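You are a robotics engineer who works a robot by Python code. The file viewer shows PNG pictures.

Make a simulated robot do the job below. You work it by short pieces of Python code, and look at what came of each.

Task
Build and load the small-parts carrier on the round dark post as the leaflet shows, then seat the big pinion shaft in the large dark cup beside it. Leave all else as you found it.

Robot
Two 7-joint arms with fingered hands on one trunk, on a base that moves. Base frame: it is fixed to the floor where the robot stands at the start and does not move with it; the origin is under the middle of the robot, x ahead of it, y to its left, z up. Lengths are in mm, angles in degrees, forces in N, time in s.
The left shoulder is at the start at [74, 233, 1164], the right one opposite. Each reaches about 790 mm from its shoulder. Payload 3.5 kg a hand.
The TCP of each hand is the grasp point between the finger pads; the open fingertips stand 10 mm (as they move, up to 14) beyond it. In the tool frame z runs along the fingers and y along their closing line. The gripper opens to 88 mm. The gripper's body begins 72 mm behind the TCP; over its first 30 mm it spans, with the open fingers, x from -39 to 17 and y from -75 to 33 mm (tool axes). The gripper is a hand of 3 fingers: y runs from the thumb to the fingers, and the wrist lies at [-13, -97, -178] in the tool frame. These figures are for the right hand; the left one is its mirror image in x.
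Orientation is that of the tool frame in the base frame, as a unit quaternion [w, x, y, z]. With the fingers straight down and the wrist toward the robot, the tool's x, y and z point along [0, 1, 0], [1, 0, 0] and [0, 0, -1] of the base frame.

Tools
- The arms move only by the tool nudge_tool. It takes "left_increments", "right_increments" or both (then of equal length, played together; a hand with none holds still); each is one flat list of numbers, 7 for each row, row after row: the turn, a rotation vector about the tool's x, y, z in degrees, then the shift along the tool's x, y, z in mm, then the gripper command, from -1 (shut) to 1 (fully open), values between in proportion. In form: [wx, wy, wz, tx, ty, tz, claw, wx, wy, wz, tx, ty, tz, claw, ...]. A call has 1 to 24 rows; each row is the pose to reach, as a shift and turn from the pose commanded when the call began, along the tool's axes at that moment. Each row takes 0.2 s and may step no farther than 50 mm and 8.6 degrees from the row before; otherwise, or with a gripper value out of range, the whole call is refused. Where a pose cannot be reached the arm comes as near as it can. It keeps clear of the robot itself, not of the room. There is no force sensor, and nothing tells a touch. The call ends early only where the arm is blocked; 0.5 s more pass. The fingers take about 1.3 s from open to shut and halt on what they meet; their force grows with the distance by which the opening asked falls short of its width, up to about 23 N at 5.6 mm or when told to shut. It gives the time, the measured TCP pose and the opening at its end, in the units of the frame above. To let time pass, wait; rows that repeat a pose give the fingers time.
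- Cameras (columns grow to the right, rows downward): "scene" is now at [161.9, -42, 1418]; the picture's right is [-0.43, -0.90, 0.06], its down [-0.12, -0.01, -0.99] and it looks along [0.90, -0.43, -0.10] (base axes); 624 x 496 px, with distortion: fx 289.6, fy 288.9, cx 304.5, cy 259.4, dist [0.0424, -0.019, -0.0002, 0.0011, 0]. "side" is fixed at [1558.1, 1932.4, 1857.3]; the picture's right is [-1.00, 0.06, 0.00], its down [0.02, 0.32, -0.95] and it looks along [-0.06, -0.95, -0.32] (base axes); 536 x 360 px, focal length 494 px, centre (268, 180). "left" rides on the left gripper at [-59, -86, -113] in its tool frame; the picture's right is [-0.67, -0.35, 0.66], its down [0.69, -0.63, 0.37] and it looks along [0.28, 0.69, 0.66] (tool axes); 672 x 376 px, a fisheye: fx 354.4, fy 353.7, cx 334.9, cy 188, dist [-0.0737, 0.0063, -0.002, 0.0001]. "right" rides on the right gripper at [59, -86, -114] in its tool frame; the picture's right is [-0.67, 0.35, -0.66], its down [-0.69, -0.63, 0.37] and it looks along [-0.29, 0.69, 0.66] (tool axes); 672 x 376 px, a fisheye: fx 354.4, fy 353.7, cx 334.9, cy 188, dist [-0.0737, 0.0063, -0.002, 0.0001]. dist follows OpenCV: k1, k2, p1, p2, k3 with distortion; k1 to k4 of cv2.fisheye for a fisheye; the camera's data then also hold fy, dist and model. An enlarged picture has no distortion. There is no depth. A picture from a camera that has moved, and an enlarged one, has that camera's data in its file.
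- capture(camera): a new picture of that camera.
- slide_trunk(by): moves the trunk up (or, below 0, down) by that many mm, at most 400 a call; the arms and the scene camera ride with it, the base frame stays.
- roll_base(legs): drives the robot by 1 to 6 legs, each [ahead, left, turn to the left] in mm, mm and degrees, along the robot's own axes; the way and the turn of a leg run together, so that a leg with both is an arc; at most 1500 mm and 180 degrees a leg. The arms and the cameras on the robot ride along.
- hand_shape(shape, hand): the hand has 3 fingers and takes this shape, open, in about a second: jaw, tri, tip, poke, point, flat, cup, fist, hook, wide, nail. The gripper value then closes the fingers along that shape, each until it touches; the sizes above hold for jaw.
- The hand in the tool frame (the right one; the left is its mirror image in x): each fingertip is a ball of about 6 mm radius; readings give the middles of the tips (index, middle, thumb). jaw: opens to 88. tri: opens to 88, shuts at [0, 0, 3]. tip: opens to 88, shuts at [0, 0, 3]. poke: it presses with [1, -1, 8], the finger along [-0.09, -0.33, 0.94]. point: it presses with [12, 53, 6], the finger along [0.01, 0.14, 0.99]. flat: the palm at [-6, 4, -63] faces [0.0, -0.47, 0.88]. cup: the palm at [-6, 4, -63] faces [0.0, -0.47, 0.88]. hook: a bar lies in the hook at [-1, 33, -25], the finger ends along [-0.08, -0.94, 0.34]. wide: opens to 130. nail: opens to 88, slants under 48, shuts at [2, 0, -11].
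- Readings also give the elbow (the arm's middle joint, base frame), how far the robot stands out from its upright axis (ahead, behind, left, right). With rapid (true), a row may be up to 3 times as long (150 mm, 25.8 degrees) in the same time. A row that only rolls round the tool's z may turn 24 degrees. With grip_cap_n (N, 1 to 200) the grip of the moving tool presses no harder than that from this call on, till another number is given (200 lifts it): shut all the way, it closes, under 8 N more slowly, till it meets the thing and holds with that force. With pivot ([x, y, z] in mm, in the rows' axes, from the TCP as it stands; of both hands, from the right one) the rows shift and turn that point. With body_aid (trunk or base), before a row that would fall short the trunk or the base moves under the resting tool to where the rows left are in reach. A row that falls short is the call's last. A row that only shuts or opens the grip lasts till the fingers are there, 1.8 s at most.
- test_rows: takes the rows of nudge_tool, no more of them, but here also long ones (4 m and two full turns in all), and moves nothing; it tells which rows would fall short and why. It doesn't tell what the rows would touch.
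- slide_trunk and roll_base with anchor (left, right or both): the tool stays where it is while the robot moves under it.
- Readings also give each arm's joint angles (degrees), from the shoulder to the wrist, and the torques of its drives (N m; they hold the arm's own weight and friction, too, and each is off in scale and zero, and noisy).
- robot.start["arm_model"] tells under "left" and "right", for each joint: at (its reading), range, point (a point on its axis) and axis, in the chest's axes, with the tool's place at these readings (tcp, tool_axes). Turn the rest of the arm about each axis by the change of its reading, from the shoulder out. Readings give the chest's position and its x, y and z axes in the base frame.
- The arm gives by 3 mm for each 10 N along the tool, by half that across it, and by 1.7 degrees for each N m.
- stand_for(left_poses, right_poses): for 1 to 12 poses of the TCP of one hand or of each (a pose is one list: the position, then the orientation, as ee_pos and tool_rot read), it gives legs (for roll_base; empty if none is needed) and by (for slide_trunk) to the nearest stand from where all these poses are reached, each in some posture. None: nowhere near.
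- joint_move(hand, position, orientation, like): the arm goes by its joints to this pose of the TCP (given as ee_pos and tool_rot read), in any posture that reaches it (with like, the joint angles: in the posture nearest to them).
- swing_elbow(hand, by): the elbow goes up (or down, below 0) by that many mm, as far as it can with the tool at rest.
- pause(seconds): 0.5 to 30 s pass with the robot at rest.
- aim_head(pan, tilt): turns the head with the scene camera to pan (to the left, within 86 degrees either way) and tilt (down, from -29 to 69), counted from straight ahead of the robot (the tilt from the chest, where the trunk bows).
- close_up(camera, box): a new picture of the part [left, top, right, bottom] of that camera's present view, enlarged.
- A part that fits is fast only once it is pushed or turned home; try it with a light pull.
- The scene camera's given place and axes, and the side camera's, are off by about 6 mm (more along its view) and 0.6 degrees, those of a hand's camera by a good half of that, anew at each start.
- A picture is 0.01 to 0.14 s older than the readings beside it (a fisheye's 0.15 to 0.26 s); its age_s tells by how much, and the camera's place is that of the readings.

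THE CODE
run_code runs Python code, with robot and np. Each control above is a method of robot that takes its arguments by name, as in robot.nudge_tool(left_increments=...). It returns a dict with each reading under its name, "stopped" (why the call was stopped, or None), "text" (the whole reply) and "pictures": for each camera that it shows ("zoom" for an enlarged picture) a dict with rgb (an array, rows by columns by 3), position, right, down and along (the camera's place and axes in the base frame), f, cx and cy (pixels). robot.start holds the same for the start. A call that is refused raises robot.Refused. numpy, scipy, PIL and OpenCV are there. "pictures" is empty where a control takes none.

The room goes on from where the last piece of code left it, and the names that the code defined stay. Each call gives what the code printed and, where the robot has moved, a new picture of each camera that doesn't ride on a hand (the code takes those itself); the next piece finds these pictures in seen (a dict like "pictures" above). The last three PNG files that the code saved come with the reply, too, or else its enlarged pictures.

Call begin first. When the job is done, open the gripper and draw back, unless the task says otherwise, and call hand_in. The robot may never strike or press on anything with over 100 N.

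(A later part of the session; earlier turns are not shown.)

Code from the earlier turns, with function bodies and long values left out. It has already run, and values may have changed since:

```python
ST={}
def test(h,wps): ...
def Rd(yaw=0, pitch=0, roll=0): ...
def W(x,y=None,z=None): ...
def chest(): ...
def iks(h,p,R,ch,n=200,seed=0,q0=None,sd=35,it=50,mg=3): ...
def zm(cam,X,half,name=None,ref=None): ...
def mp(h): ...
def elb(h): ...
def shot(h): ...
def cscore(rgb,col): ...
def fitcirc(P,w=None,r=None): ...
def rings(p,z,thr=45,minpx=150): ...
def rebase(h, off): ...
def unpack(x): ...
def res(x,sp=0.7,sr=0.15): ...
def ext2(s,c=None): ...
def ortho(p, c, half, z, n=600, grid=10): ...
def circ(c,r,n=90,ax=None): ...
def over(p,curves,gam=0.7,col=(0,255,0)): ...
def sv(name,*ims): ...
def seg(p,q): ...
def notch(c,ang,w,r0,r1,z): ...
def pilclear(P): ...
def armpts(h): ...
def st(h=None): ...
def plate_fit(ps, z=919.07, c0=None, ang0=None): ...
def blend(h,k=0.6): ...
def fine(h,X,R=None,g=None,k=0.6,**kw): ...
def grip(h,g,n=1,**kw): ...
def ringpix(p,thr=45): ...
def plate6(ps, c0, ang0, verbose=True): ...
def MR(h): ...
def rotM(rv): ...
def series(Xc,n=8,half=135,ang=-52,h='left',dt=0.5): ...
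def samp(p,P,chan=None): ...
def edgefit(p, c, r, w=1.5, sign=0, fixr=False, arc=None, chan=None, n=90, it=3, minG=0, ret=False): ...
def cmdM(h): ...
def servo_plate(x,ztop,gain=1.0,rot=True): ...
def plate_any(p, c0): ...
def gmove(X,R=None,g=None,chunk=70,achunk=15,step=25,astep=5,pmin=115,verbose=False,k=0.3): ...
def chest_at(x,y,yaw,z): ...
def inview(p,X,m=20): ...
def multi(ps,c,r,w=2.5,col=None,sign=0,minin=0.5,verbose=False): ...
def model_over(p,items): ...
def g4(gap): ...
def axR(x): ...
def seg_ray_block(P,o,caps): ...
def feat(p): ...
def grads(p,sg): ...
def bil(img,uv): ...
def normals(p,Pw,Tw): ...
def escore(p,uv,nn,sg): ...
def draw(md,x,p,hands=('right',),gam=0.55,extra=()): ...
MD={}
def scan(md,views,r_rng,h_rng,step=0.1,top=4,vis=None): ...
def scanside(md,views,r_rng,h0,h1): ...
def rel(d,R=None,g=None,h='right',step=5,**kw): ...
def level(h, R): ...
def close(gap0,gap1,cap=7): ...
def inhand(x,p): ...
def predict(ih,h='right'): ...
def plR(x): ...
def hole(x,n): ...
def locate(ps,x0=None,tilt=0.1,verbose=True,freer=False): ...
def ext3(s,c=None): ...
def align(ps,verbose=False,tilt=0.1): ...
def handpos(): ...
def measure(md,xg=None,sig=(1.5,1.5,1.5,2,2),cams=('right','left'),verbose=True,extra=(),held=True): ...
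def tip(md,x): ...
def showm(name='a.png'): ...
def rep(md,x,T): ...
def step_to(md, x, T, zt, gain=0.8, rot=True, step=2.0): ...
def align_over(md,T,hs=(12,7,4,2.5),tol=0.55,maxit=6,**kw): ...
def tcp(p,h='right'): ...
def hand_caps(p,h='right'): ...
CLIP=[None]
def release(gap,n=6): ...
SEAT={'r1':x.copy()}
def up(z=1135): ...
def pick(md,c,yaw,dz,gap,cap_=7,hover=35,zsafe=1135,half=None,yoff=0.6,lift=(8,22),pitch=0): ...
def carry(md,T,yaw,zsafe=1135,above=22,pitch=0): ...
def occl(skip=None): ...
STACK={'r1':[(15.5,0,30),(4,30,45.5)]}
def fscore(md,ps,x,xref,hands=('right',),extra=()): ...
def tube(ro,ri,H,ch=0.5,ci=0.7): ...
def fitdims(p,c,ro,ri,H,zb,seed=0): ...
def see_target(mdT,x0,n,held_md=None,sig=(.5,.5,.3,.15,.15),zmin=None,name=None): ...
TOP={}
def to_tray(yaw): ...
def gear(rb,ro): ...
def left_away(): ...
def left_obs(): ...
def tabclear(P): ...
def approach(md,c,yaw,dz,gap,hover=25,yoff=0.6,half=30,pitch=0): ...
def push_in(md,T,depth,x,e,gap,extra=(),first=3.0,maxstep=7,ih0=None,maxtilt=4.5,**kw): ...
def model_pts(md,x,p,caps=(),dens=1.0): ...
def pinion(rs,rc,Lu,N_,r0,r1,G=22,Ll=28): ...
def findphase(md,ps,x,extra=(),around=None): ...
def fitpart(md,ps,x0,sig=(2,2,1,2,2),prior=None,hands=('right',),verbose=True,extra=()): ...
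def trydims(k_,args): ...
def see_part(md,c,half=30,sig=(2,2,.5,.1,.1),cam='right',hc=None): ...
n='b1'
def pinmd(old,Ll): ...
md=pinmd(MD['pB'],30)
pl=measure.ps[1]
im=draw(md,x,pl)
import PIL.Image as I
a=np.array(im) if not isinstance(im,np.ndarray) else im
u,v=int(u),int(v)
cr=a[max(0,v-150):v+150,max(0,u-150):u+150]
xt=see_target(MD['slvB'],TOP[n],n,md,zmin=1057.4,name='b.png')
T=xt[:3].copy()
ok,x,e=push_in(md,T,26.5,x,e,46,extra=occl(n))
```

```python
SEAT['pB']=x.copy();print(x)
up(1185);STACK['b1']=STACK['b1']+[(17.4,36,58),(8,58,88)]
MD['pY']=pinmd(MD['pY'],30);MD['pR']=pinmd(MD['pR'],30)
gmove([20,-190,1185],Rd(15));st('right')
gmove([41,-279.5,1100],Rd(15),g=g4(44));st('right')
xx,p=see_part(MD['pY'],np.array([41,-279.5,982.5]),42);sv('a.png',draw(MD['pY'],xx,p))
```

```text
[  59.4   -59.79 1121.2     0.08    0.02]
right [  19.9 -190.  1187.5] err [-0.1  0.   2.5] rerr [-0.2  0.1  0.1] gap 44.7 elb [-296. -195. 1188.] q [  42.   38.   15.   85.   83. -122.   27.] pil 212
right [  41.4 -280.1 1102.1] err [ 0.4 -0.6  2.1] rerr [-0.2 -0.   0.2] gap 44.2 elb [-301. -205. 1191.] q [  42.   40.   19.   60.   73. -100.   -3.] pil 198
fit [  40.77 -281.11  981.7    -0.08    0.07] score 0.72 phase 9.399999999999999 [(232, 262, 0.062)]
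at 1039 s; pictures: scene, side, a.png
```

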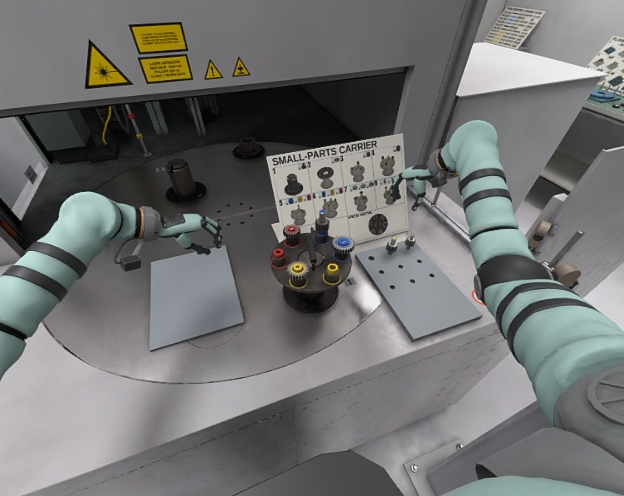

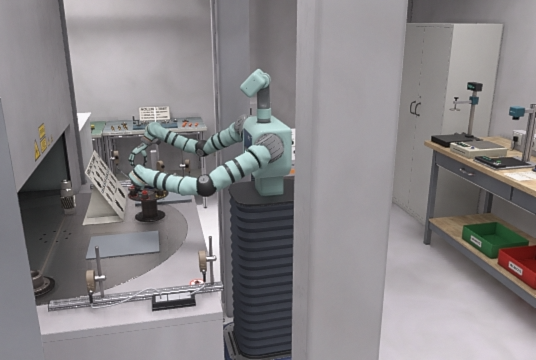

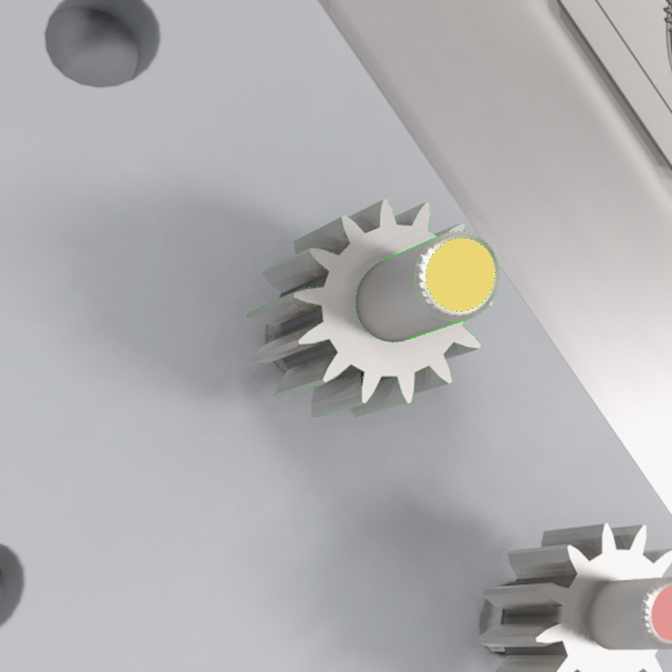

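```python
pick(MD['pY'],np.array([41,-280,982.3]),12,-30,44,cap_=7.8,zsafe=1080,hover=40,yoff=0.5,lift=(16,22))
```

```text
fit [  41.63 -279.94  981.53    0.04    0.16] score 0.71 phase 9.399999999999999 [(209, 246, 0.059)]
to go [  0.87   0.88 -40.7 ]
fit [  40.97 -280.22  981.3    -0.12   -0.09] score 0.66 phase 9.399999999999999 [(207, 261, 0.073)]
to go [-0.21  0.44 -0.91]
right [  40.8 -280.7  952.4] err [-0.6 -1.5  0.8] rerr [-0.2 -0.2 -0.2] gap 44.2 elb [-312. -182. 1157.] q [ 37.  34.  17.  44.  63. -72. -23.] pil 210
gap 24.9 [[6.9, 18.4, 3.3], [-6.6, 18.9, 3.0], [0.1, -20.3, 1.8]]
fit [  40.87 -282.44  981.01    1.41   -0.22] score 0.58 phase 4.8999999999999995 [(145, 212, 0.055)]
in hand (array([ -1.72,  -0.1 , -28.77]), array([-0.02, -0.01, -1.  ]))
23.9 [[8.5, 18.2, 2.8], [-6.6, 18.9, 3.0], [0.1, -20.3, 1.8]]
fit [  41.64 -282.46 1018.91    0.95    0.05] score 0.61 phase 4.8999999999999995 [(188, 253, 0.043)]
in hand (array([ -1.67,   0.24, -28.32]), array([-0.02,  0.  , -1.  ]))
at 1052 s; pictures: scene, side, a.png
```

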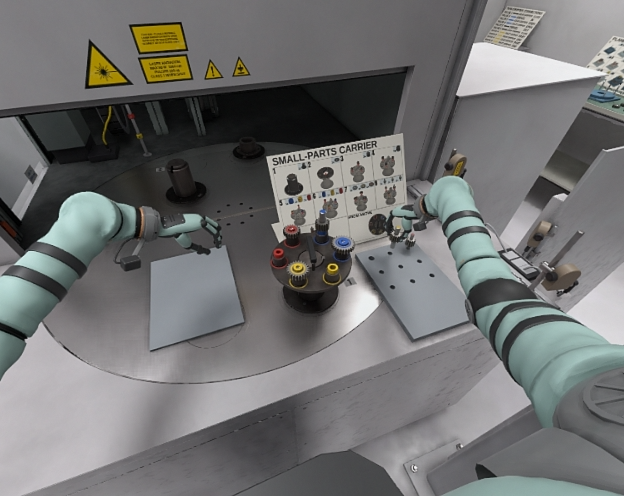

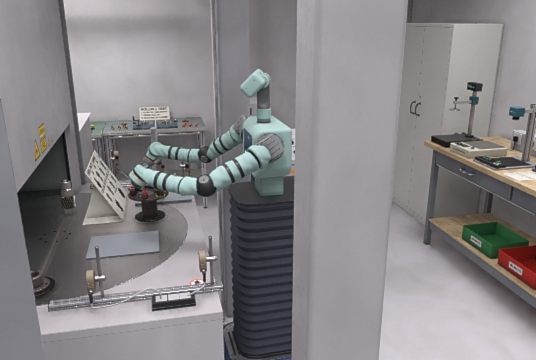

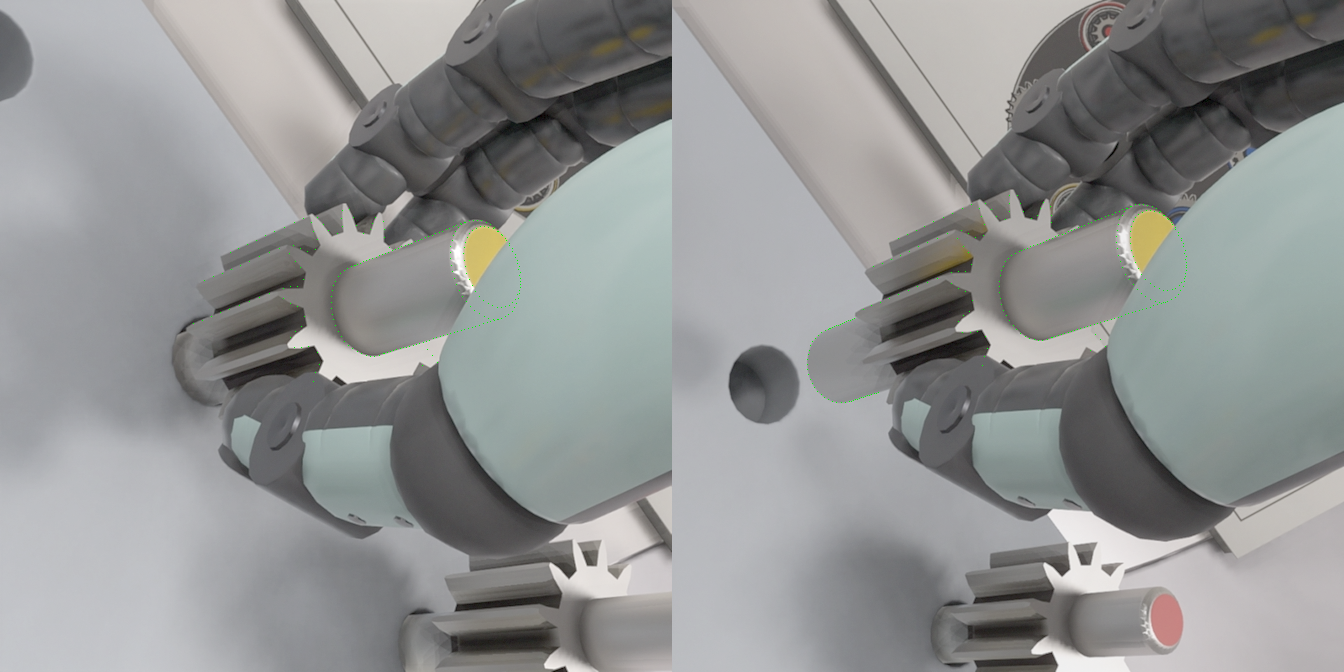

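```python
md=MD['pY'];n='y2';T=TOP[n][:3].copy();CLIP[0]=None
carry(md,T,20,zsafe=1185,above=22)
x=measure(md,extra=occl(n));e=rep(md,x,T);showm()
xt=see_target(MD['slvY'],TOP[n],n,md,zmin=1057.4,name='b.png')
```

```text
right [ -67.4  -29.  1137.3] err [1.4 0.9 0.5] rerr [ 0.1 -0.1  0.1] gap 23.9 elb [-341. -156. 1108.] q [  29.   27.    1.  118.   84. -131.   53.] pil 227
tip-entry [ 1.27  1.98 21.47] tilt [2.47 0.48] | inhand [ -3.2   0.9 -27.1] gap 23.9 | q [(177, 0.064), (142, 0.058)] | plate [1032.81   -0.03    0.03 -103.2 ]
target [ -68.45  -30.08 1067.07   -0.08    0.05] moved [ 0.01  0.06 -0.1 ] [(121, 133, 0.043), (194, 203, 0.04)]
at 1062 s; pictures: scene, side, a.png, b.png
```

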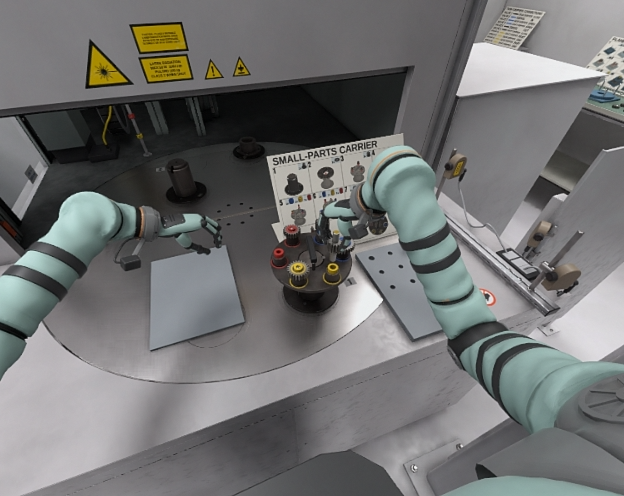

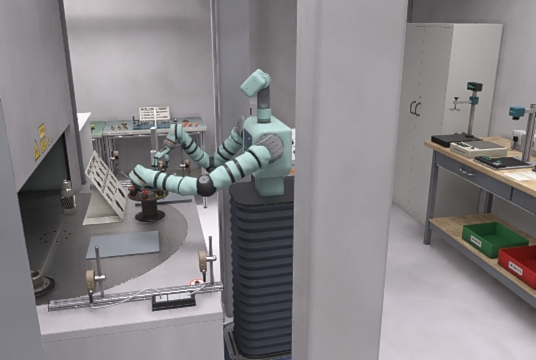

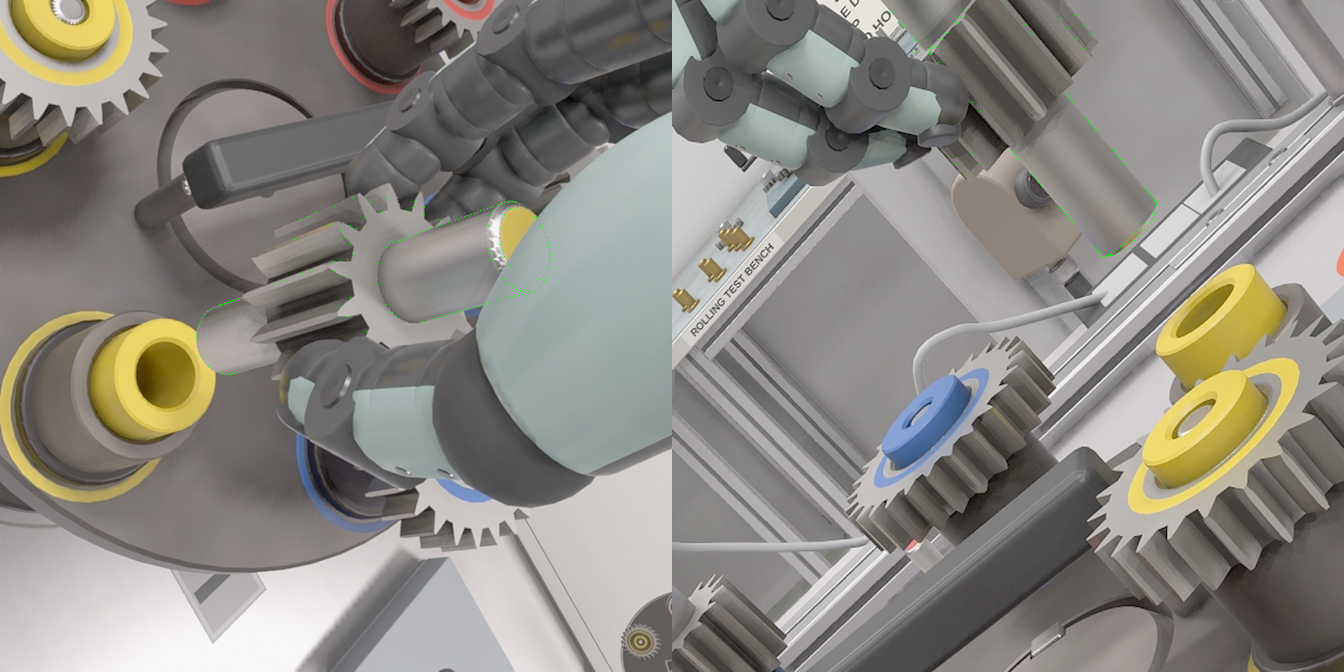

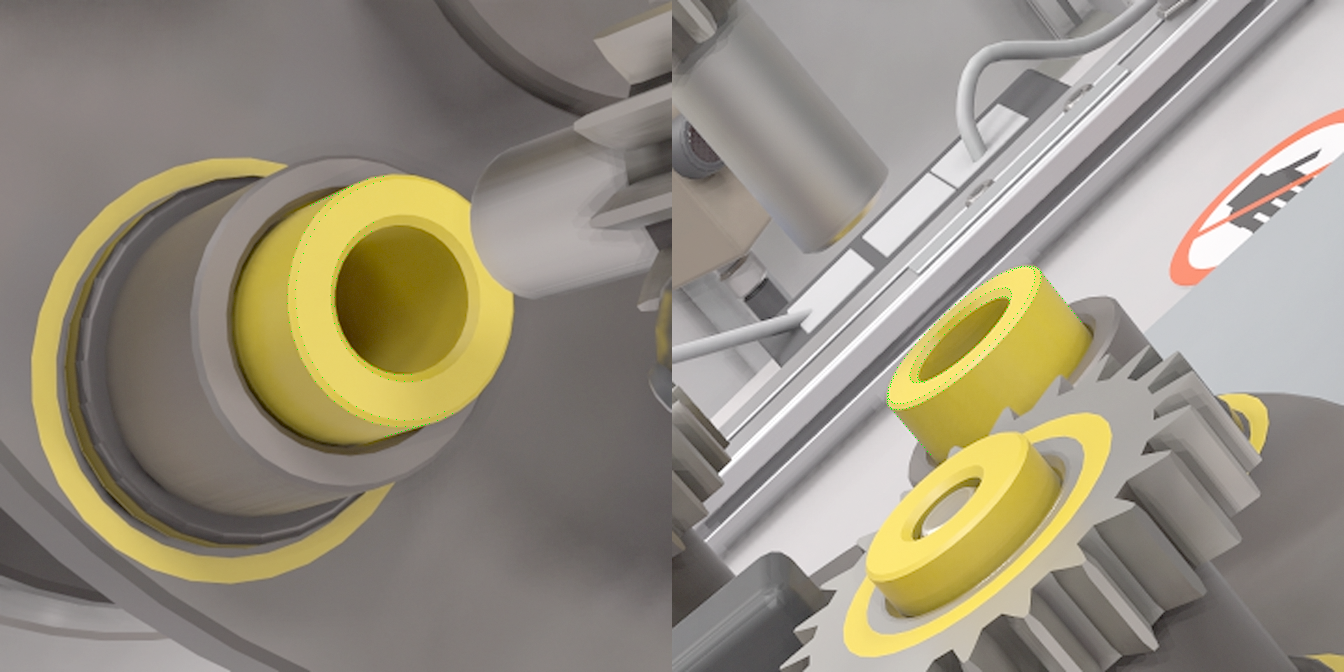

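```python
T=xt[:3].copy()
x,e=align_over(md,T,hs=(12,7,4,2.5),extra=occl(n));showm()
```

```text
tip-entry [ 1.31  1.91 21.65] tilt [2.4  0.45] | inhand [ -3.2   0.9 -27.1] gap 23.9 | q [(180, 0.079), (140, 0.057)] | plate [1032.79   -0.03    0.04 -103.21]
tip-entry [ 0.34  0.66 12.03] tilt [0.34 0.21] | inhand [ -3.1   0.9 -27.1] gap 23.9 | q [(176, 0.061), (176, 0.055)] | plate [1032.79   -0.03    0.03 -103.21]
tip-entry [-1.9   1.63  7.64] tilt [ 0.41 -0.19] | inhand [ -2.5   0.3 -27.1] gap 23.8 | q [(179, 0.064), (192, 0.082)] | plate [1032.78   -0.04    0.04 -103.21]
tip-entry [-0.45  0.12  4.48] tilt [0.56 0.01] | inhand [ -3.1   0.4 -27. ] gap 23.5 | q [(180, 0.064), (195, 0.056)] | plate [1032.82   -0.02    0.03 -103.21]
tip-entry [ 0.63 -0.63  1.82] tilt [0.62 0.03] | inhand [ -3.1   0.4 -27.1] gap 23.5 | q [(175, 0.062), (212, 0.061)] | plate [1032.81   -0.03    0.03 -103.21]
tip-entry [ 0.12 -0.65  2.6 ] tilt [0.59 0.  ] | inhand [ -3.1   0.4 -27.2] gap 23.5 | q [(177, 0.065), (210, 0.062)] | plate [1032.83   -0.04    0.03 -103.21]
tip-entry [ 0.89 -0.03  2.37] tilt [ 0.6  -0.01] | inhand [ -3.1   0.3 -27.2] gap 23.5 | q [(177, 0.063), (214, 0.058)] | plate [1032.82   -0.03    0.03 -103.21]
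tip-entry [-0.64  0.22  3.07] tilt [0.58 0.03] | inhand [ -3.1   0.4 -27.2] gap 23.5 | q [(176, 0.063), (218, 0.081)] | plate [1032.81   -0.04    0.03 -103.21]
tip-entry [-0.15 -0.03  2.84] tilt [0.61 0.03] | inhand [ -3.1   0.4 -27.1] gap 23.5 | q [(178, 0.063), (221, 0.057)] | plate [1032.81   -0.03    0.02 -103.21]
at 1072 s; pictures: scene, side, a.png
```

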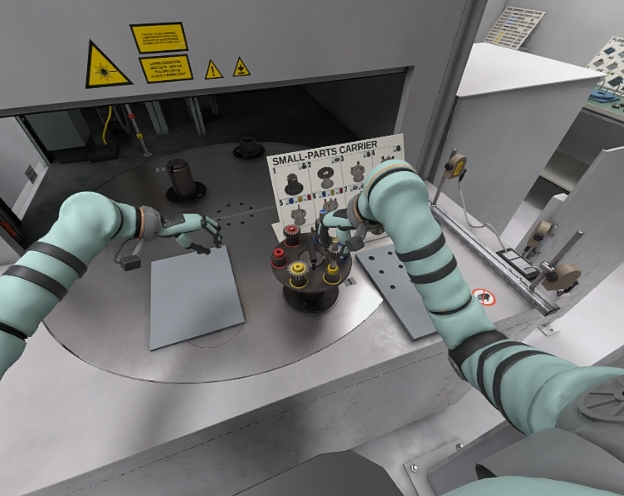

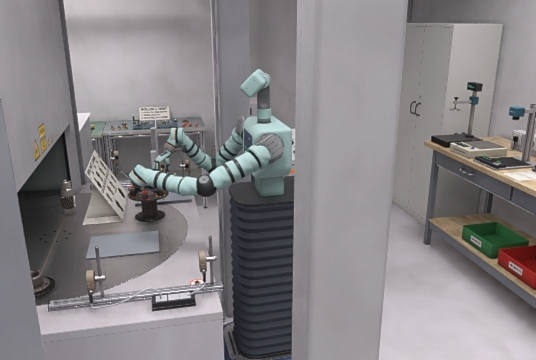

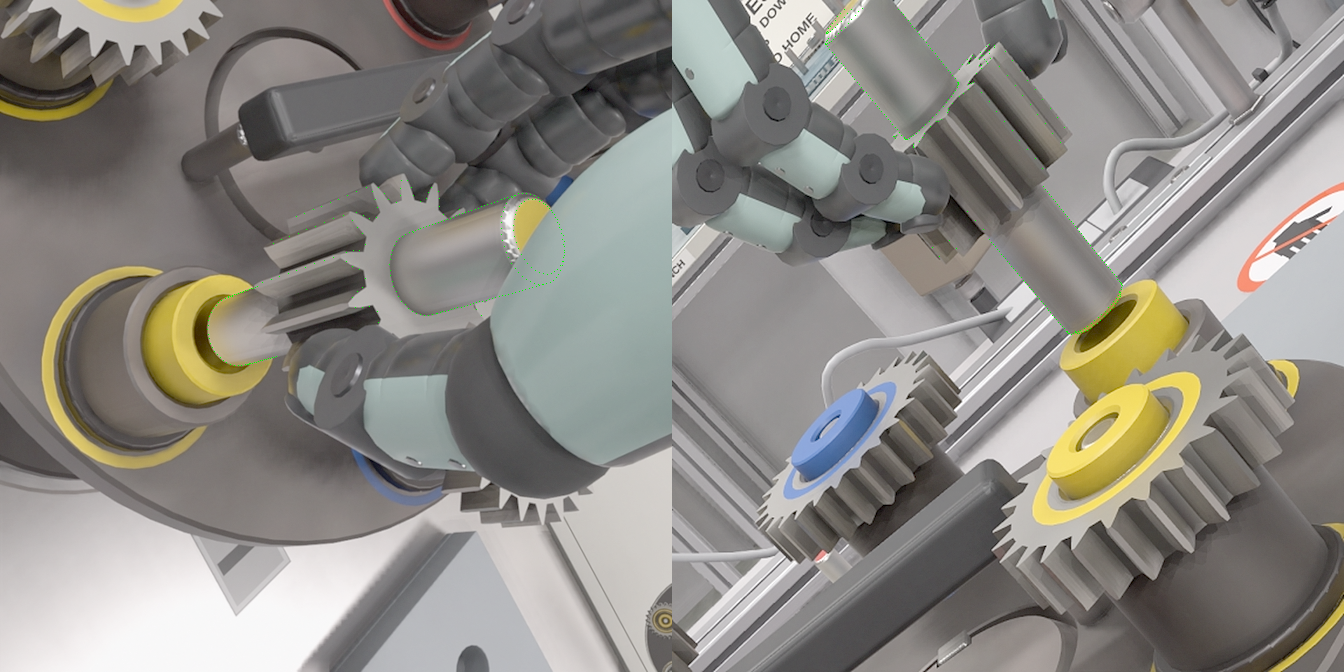

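```python
ok,x,e=push_in(md,T,26.0,x,e,42,extra=occl(n));print(ok)
```

```text
tip-entry [ 0.54  0.03 -3.82] tilt [0.7  0.47] | inhand [ -3.2   0.6 -27.2] gap 23.4 | q [(168, 0.073), (211, 0.077)] | plate [1032.79   -0.04    0.04 -103.2 ]
tip-entry [ -0.16  -0.42 -10.37] tilt [0.84 0.13] | inhand [ -3.3   0.4 -27. ] gap 23.6 | q [(161, 0.073), (206, 0.089)] | plate [1032.83   -0.03    0.01 -103.21]
tip-entry [ -0.64  -0.02 -17.61] tilt [1.67 0.53] | inhand [ -4.4   0.4 -27.1] gap 23.7 | q [(141, 0.095), (199, 0.094)] | plate [1032.81   -0.01    0.   -103.21]
tip-entry [ -0.54  -0.28 -24.32] tilt [1.29 0.67] | inhand [ -4.3   0.4 -27.1] gap 23.7 | q [(139, 0.077), (186, 0.087)] | plate [1032.78   -0.04    0.04 -103.21]
tip-entry [ -0.31  -0.31 -25.65] tilt [1.73 1.06] | inhand [ -4.5   0.5 -27.1] gap 23.7 | q [(134, 0.072), (176, 0.1)] | plate [1032.77   -0.03    0.01 -103.2 ]
tip-entry [ -0.15  -0.26 -28.04] tilt [-0.2   0.32] | inhand [ -4.5   0.5 -27.1] gap 40.9 | q [(208, 0.082), (207, 0.084)] | plate [1032.75   -0.03    0.01 -103.2 ]
True
at 1085 s; pictures: scene, side, a.png
```

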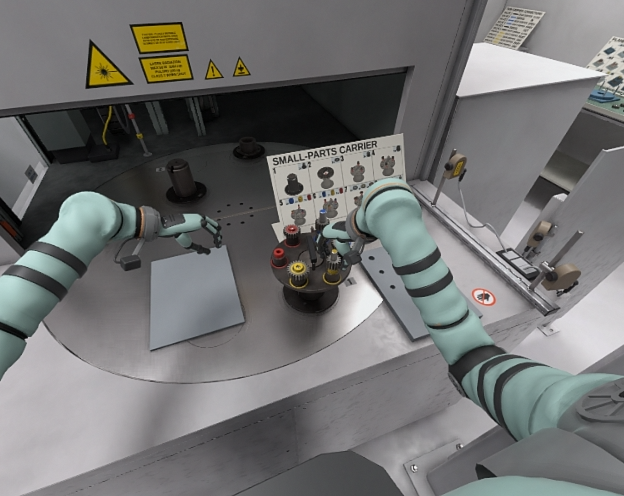

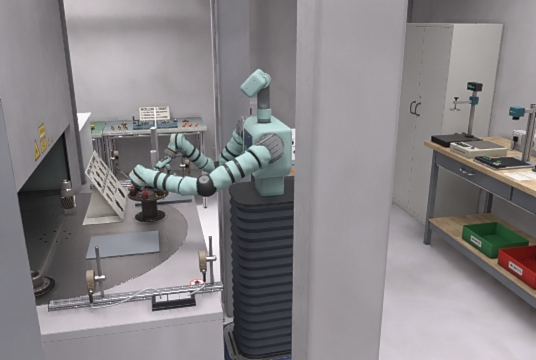

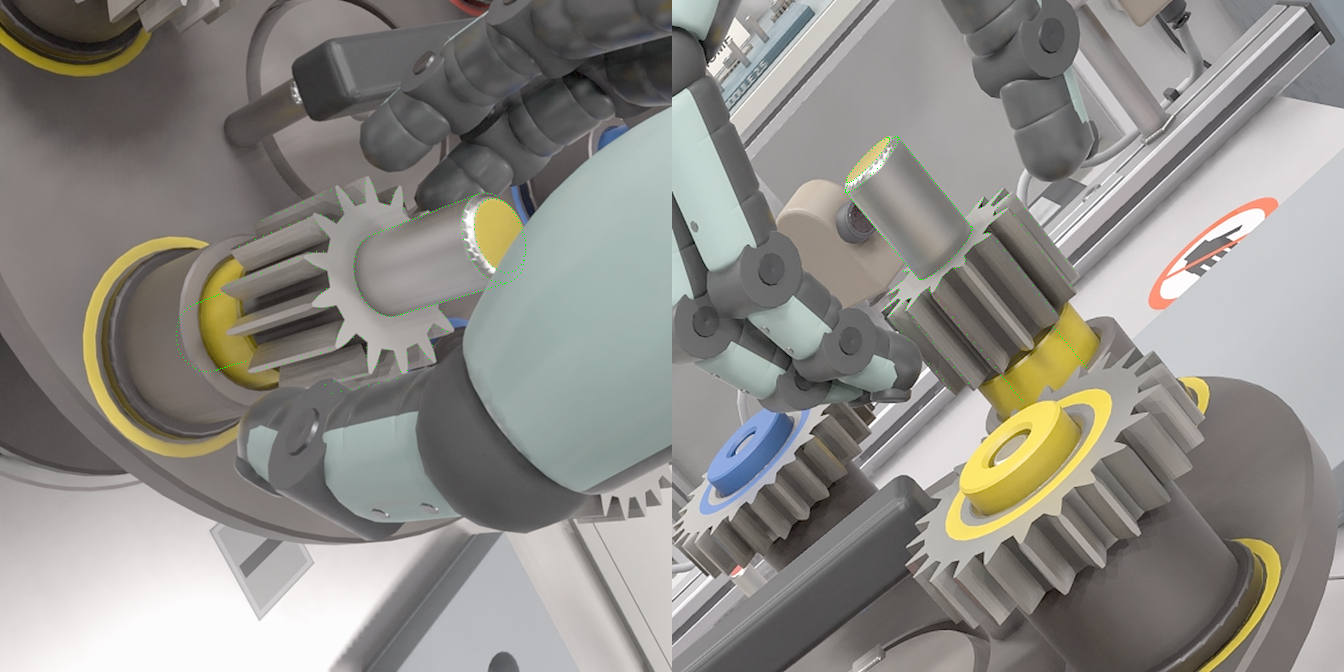

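```python
SEAT['pY']=x.copy();print(x)
up(1185);STACK['y2']=STACK['y2']+[(15.4,36,58),(6.4,58,82)]
gmove([-20,-190,1185],Rd(12),verbose=True)
gmove([40,-341,1090],Rd(8),g=g4(40),verbose=True);st('right')
xx,p=see_part(MD['pR'],np.array([39.8,-341.5,976]),42);sv('a.png',draw(MD['pR'],xx,p))
```

```text
[ -68.17  -30.08 1115.03   -0.2     0.32]
[ -53.  -84. 1185.] [-317. -181. 1146.] [  35.   35.    6.  113.   94. -136.   56.] pil 208 tab 234
[ -36. -137. 1185.] [-320. -191. 1154.] [  35.   36.   13.  105.   92. -134.   47.] pil 199 tab 244
[ -20. -190. 1185.] [-319. -197. 1161.] [  36.   37.   18.   96.   88. -130.   37.] pil 195 tab 251
[   0. -240. 1153.] [-318. -198. 1164.] [  36.   37.   23.   85.   79. -120.   21.] pil 193 tab 252
[  20. -291. 1122.] [-310. -208. 1179.] [  39.   39.   24.   69.   72. -108.    6.] pil 190 tab 266
[  40. -341. 1090.] [-297. -212. 1212.] [ 45.  43.  23.  48.  66. -93. -10.] pil 193 tab 282
right [  39.9 -338.6 1090.4] err [-0.1  2.4  0.4] rerr [ 0.2 -0.  -0.2] gap 39.6 elb [-297. -212. 1212.] q [ 45.  43.  23.  48.  66. -93. -10.] pil 193
fit [  38.91 -341.39  975.62   -0.      0.53] score 0.73 phase 27.75 [(187, 214, 0.07)]
at 1095 s; pictures: scene, side, a.png
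```

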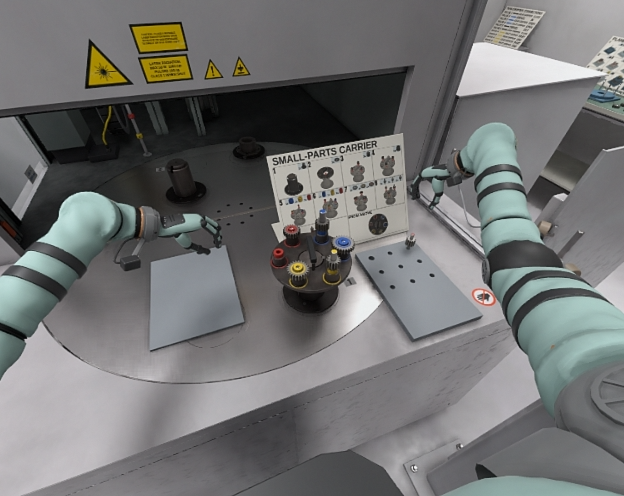

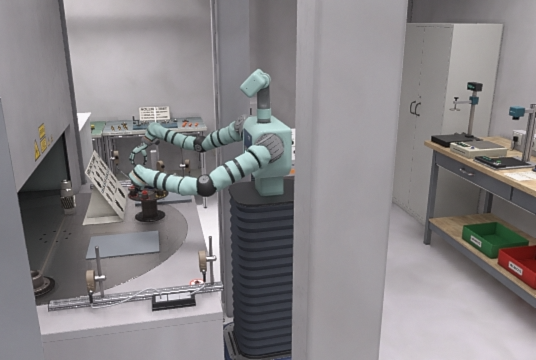

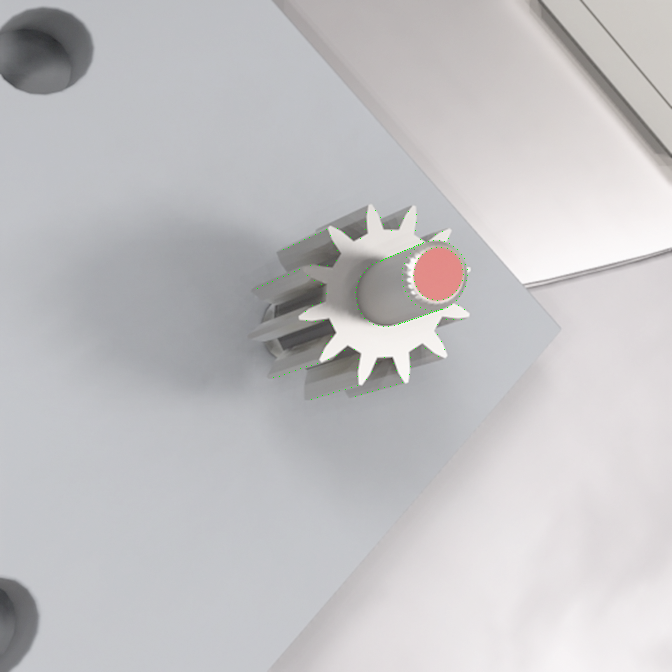

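```python
print(test('right',[(W([39.3,-341.4,1000]),Rd(5)),(W([39.3,-341.4,951]),Rd(5))]))
print(iks('right',W([39.3,-341.4,951]),Rd(5),chest(),q0=ST['right_joint angles'])[0][:5] )
```

```text
every row is in reach
right fingertips at the last pose, as now bent (base frame): [[2132.0, -702.0, 948.0], [2136.0, -717.0, 947.0], [2083.0, -724.0, 948.0]]
[]
at 1095 s; pictures: scene, side
```

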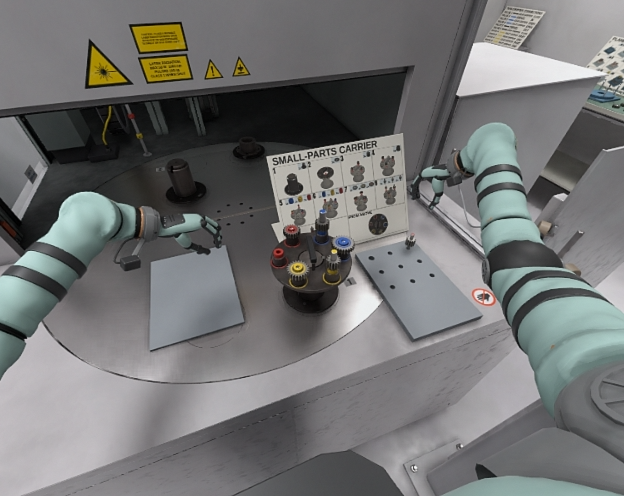

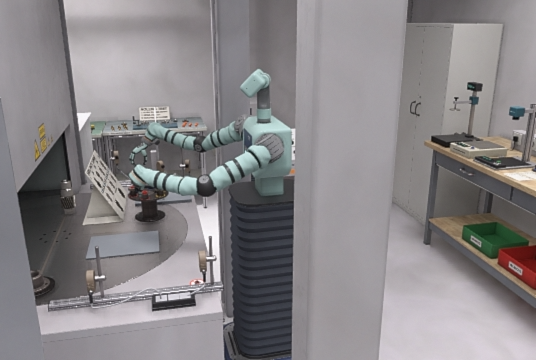

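```python
pick(MD['pR'],np.array([39.2,-341.4,975.8]),-8,-24,40,cap_=7.8,zsafe=1080,hover=36,yoff=0.5,lift=(16,22))
```

```text
fit [  39.38 -343.39  975.88    0.33    0.14] score 0.77 phase 28.5 [(154, 180, 0.052)]
to go [  0.23  -1.67 -35.81]
fit [  40.53 -341.37  975.12    0.15    0.1 ] score 0.77 phase 28.2 [(186, 209, 0.061)]
to go [-0.03  2.56 -1.18]
fit [  40.78 -343.52  975.78    0.21    0.16] score 0.79 phase 28.9 [(183, 200, 0.061)]
to go [-0.83  0.36 -0.96]
fit [  39.79 -341.62  975.41    0.28    0.15] score 0.77 phase 28.5 [(182, 202, 0.052)]
to go [ 0.01 -0.11 -0.41]
right [  40.2 -341.9  952.8] err [ 1.9 -0.9  2.3] rerr [-0.   0.3  0.1] gap 39.6 elb [-306. -191. 1175.] q [ 40.  37.  18.  36.  51. -62. -10.] pil 205
gap 19.6 [[7.7, 15.6, 4.9], [-8.1, 16.6, 3.1], [1.2, -16.2, 1.8]]
fit [  38.68 -341.63  975.34    0.82   -0.58] score 0.70 phase 3.7499999999999996 [(124, 154, 0.047)]
in hand (array([ -0.27,  -0.64, -23.62]), array([-0.02, -0.01, -1.  ]))
19.6 [[7.7, 15.6, 4.9], [-8.1, 16.6, 3.1], [0.5, -16.1, 1.7]]
fit [  38.78 -342.41 1013.5     0.15   -0.08] score 0.76 phase 4.549999999999999 [(181, 202, 0.046)]
in hand (array([ -0.15,  -0.43, -23.65]), array([-0., -0., -1.]))
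at 1109 s; pictures: scene, side, a.png
```

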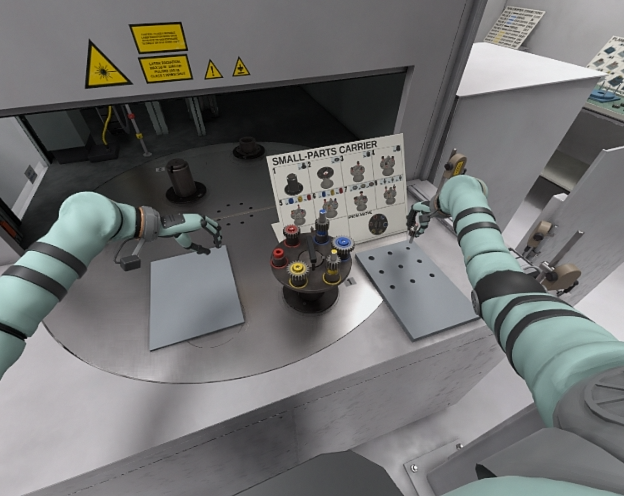

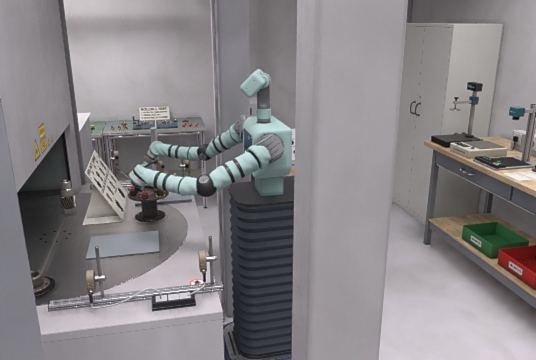

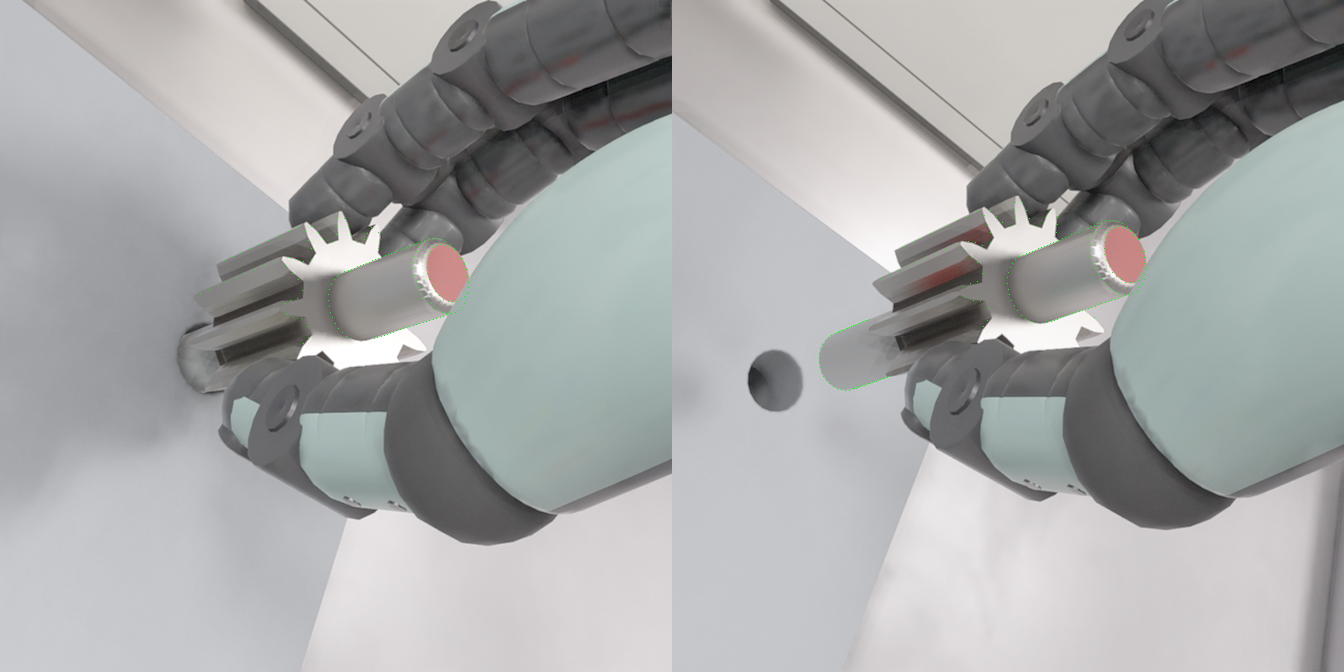

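```python
md=MD['pR'];n='r2';T=TOP[n][:3].copy();CLIP[0]=None
carry(md,T,15,zsafe=1185,above=22)
x=measure(md,extra=occl(n));e=rep(md,x,T);showm()
xt=see_target(MD['slvR'],TOP[n],n,md,zmin=1057.4,name='b.png')
```

```text
right [  22.7   66.  1133.7] err [ 1.7  0.2 -1.8] rerr [ 0.   0.  -0.2] gap 18.9 elb [-273.  -66. 1138.] q [  44.   14.   -8.   96.   61. -120.   51.] pil 316
tip-entry [ 0.2   0.98 20.69] tilt [0.7  0.53] | inhand [  0.3   0.2 -22.7] gap 18.9 | q [(187, 0.048), (209, 0.064)] | plate [1032.32    0.08    0.02 -103.27]
target [  20.94   65.73 1067.03   -0.13    0.05] moved [ 0.01 -0.05 -0.12] [(113, 123, 0.06), (186, 191, 0.041)]
at 1122 s; pictures: scene, side, a.png, b.png
```

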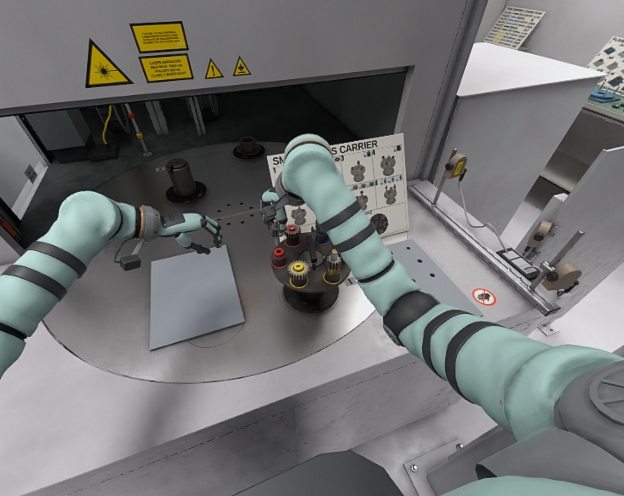

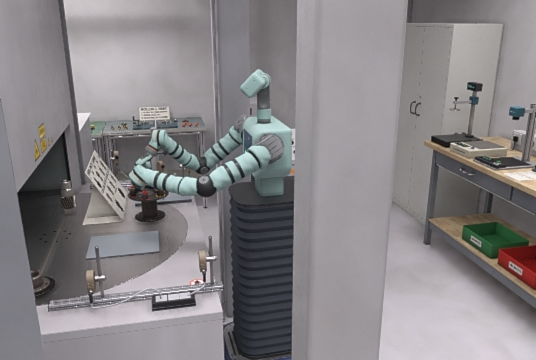

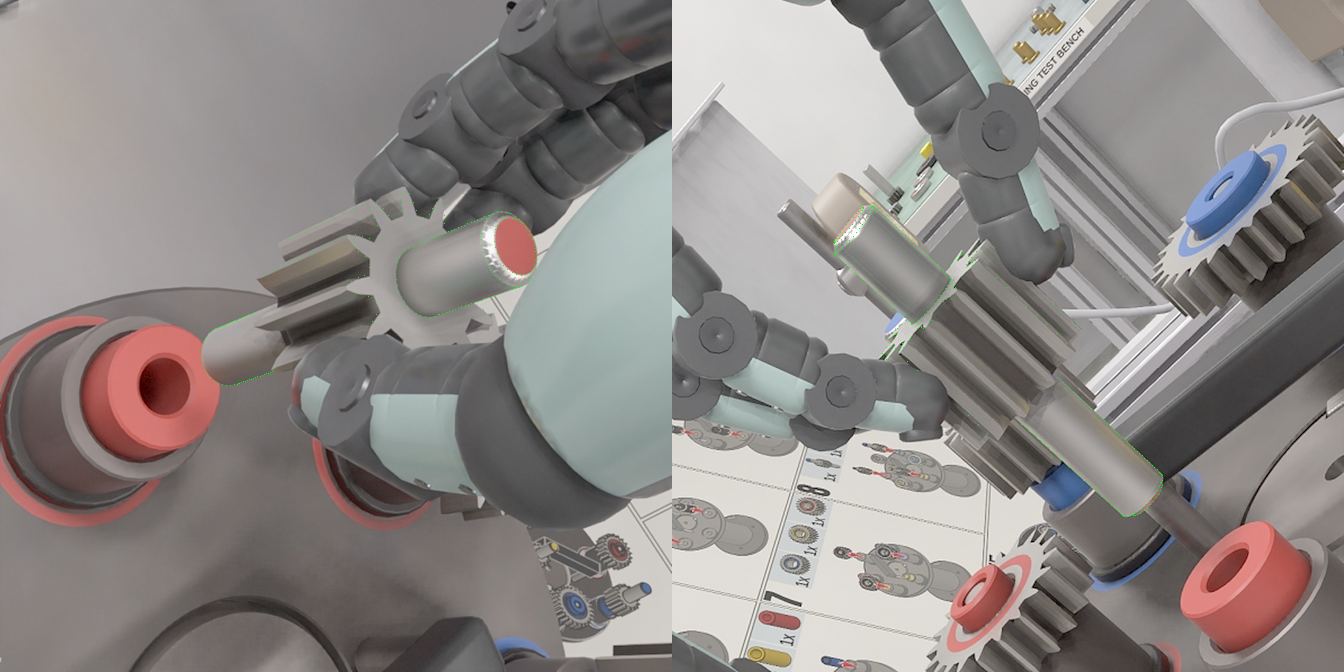

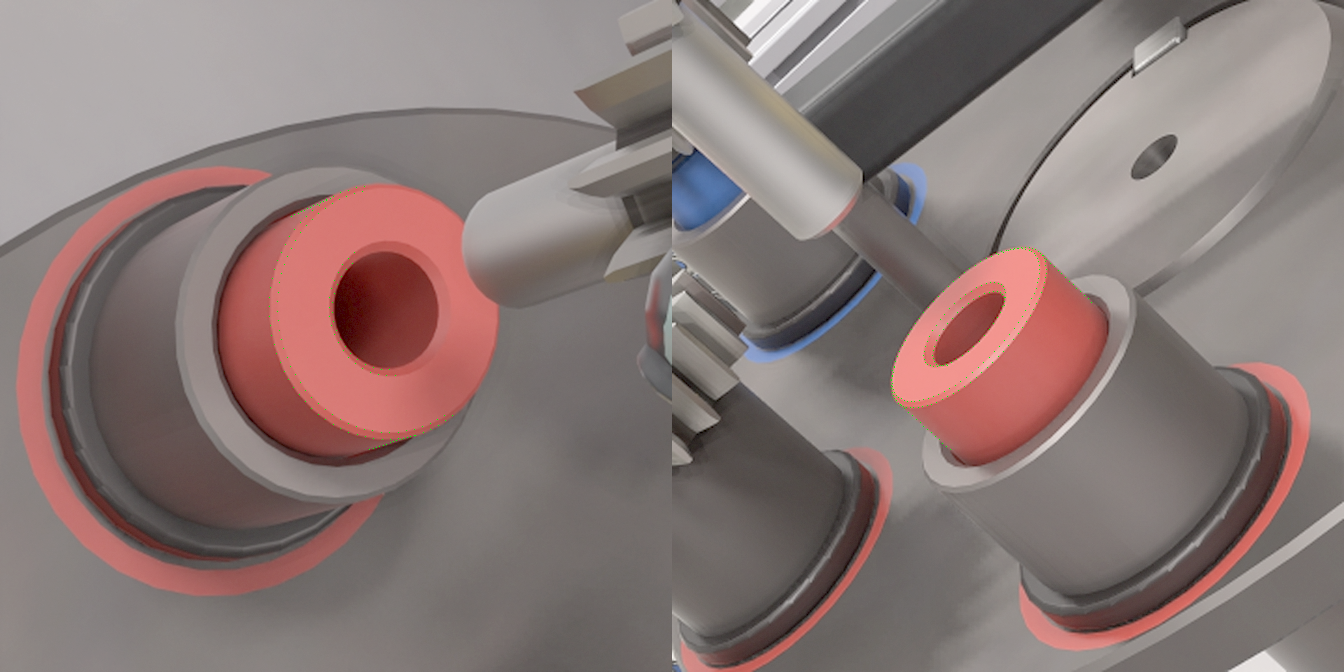

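```python
T=xt[:3].copy()
x,e=align_over(md,T,hs=(12,7,4,2.5),extra=occl(n))
if np.hypot(*e[:2])<0.7 and np.hypot(*x[3:])<1.6:
    ok,x,e=push_in(md,T,26.0,x,e,38,extra=occl(n));print(ok)
else: showm()
```

```text
tip-entry [ 0.18  1.04 20.82] tilt [0.71 0.53] | inhand [  0.3   0.3 -22.7] gap 18.9 | q [(191, 0.051), (214, 0.061)] | plate [1032.28    0.06    0.01 -103.27]
tip-entry [ 1.09  0.93 12.5 ] tilt [ 0.29 -0.23] | inhand [  0.3   0.2 -22.8] gap 18.9 | q [(188, 0.049), (210, 0.062)] | plate [1032.25    0.1     0.03 -103.27]
tip-entry [ 0.08 -0.2   7.36] tilt [ 0.35 -0.13] | inhand [  0.3   0.2 -22.8] gap 18.9 | q [(185, 0.049), (204, 0.071)] | plate [1032.38    0.04    0.02 -103.28]
tip-entry [ 0.32 -0.35  3.82] tilt [ 0.26 -0.26] | inhand [  0.3   0.1 -22.8] gap 18.9 | q [(187, 0.051), (204, 0.063)] | plate [1032.18    0.1     0.04 -103.27]
tip-entry [0.14 0.48 1.95] tilt [ 0.24 -0.43] | inhand [  0.3   0.1 -22.9] gap 18.9 | q [(190, 0.059), (199, 0.063)] | plate [1032.13    0.1     0.05 -103.26]
tip-entry [ 0.28  0.48 -1.08] tilt [ 0.18 -0.46] | inhand [  0.4   0.1 -23. ] gap 18.9 | q [(181, 0.052), (201, 0.078)] | plate [1032.23    0.09    0.06 -103.27]
tip-entry [-0.07 -0.15 -7.9 ] tilt [ 0.08 -0.47] | inhand [  0.5  -0.2 -23.2] gap 18.9 | q [(163, 0.047), (181, 0.067)] | plate [1032.13    0.08    0.08 -103.26]
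tip-entry [ -0.18   0.53 -15.16] tilt [ 0.62 -0.27] | inhand [  0.4  -0.  -23.1] gap 18.9 | q [(155, 0.071), (181, 0.068)] | plate [1032.36    0.07    0.02 -103.3 ]
tip-entry [ -0.1    0.05 -23.22] tilt [ 0.55 -0.33] | inhand [  0.4  -0.1 -23.2] gap 18.9 | q [(169, 0.075), (159, 0.061)] | plate [1032.26    0.03    0.05 -103.28]
tip-entry [  0.04   0.2  -25.93] tilt [ 0.52 -0.39] | inhand [  0.5  -0.2 -23.4] gap 18.9 | q [(158, 0.068), (159, 0.056)] | plate [1032.35    0.04    0.02 -103.29]
tip-entry [  0.25   0.25 -27.84] tilt [ 0.09 -0.02] | inhand [  0.5  -0.2 -23.4] gap 37.5 | q [(179, 0.073), (172, 0.057)] | plate [1032.27    0.06    0.03 -103.31]
True
at 1140 s; pictures: scene, side, a.png
```

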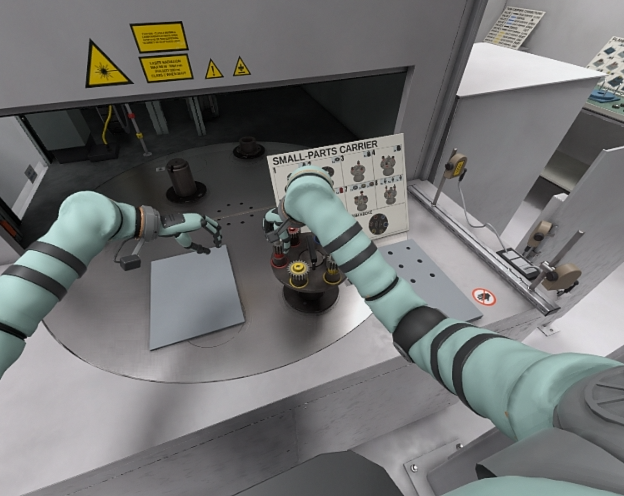

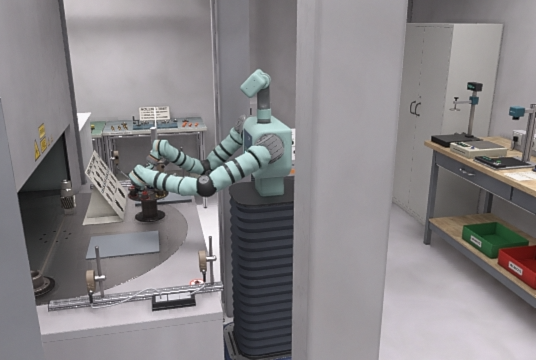

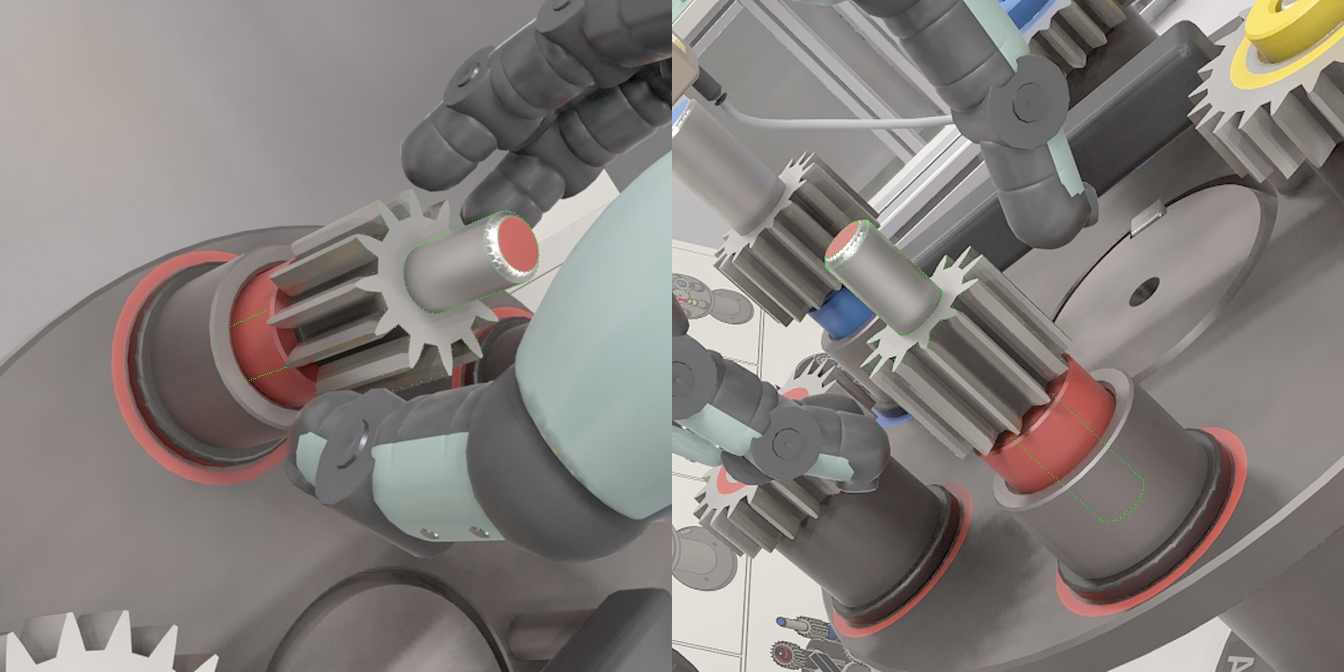

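```python
SEAT['pR']=x.copy();print(x)
up(1215);STACK['r2']=STACK['r2']+[(13.4,36,58),(5,58,76)]
gmove([-60,-190,1215],Rd(10),verbose=True)
p1=zm('scene',[3.6,-8,1060],150);p2=zm('left',[3.6,-8,1065],125);p3=zm('scene',[205,-210,1040],270)
sv('a.png',p1.rgb,p2.rgb);sv('b.png',p3.rgb)
```

```text
[  21.15   65.88 1109.19    0.09   -0.02]
[  -1.    1. 1215.] [-257.  -91. 1167.] [  49.   19.    3.  103.   82. -144.   62.] pil 303 tab 168
[ -20.  -63. 1215.] [-286. -160. 1168.] [  43.   32.    4.  107.   92. -140.   62.] pil 243 tab 217
[ -40. -126. 1215.] [-311. -195. 1169.] [  38.   38.   11.  108.   97. -140.   59.] pil 202 tab 256
[ -60. -190. 1215.] [-340. -226. 1174.] [  33.   44.   18.  106.  100. -136.   51.] pil 158 tab 269
at 1147 s; pictures: scene, side, a.png, b.png
```

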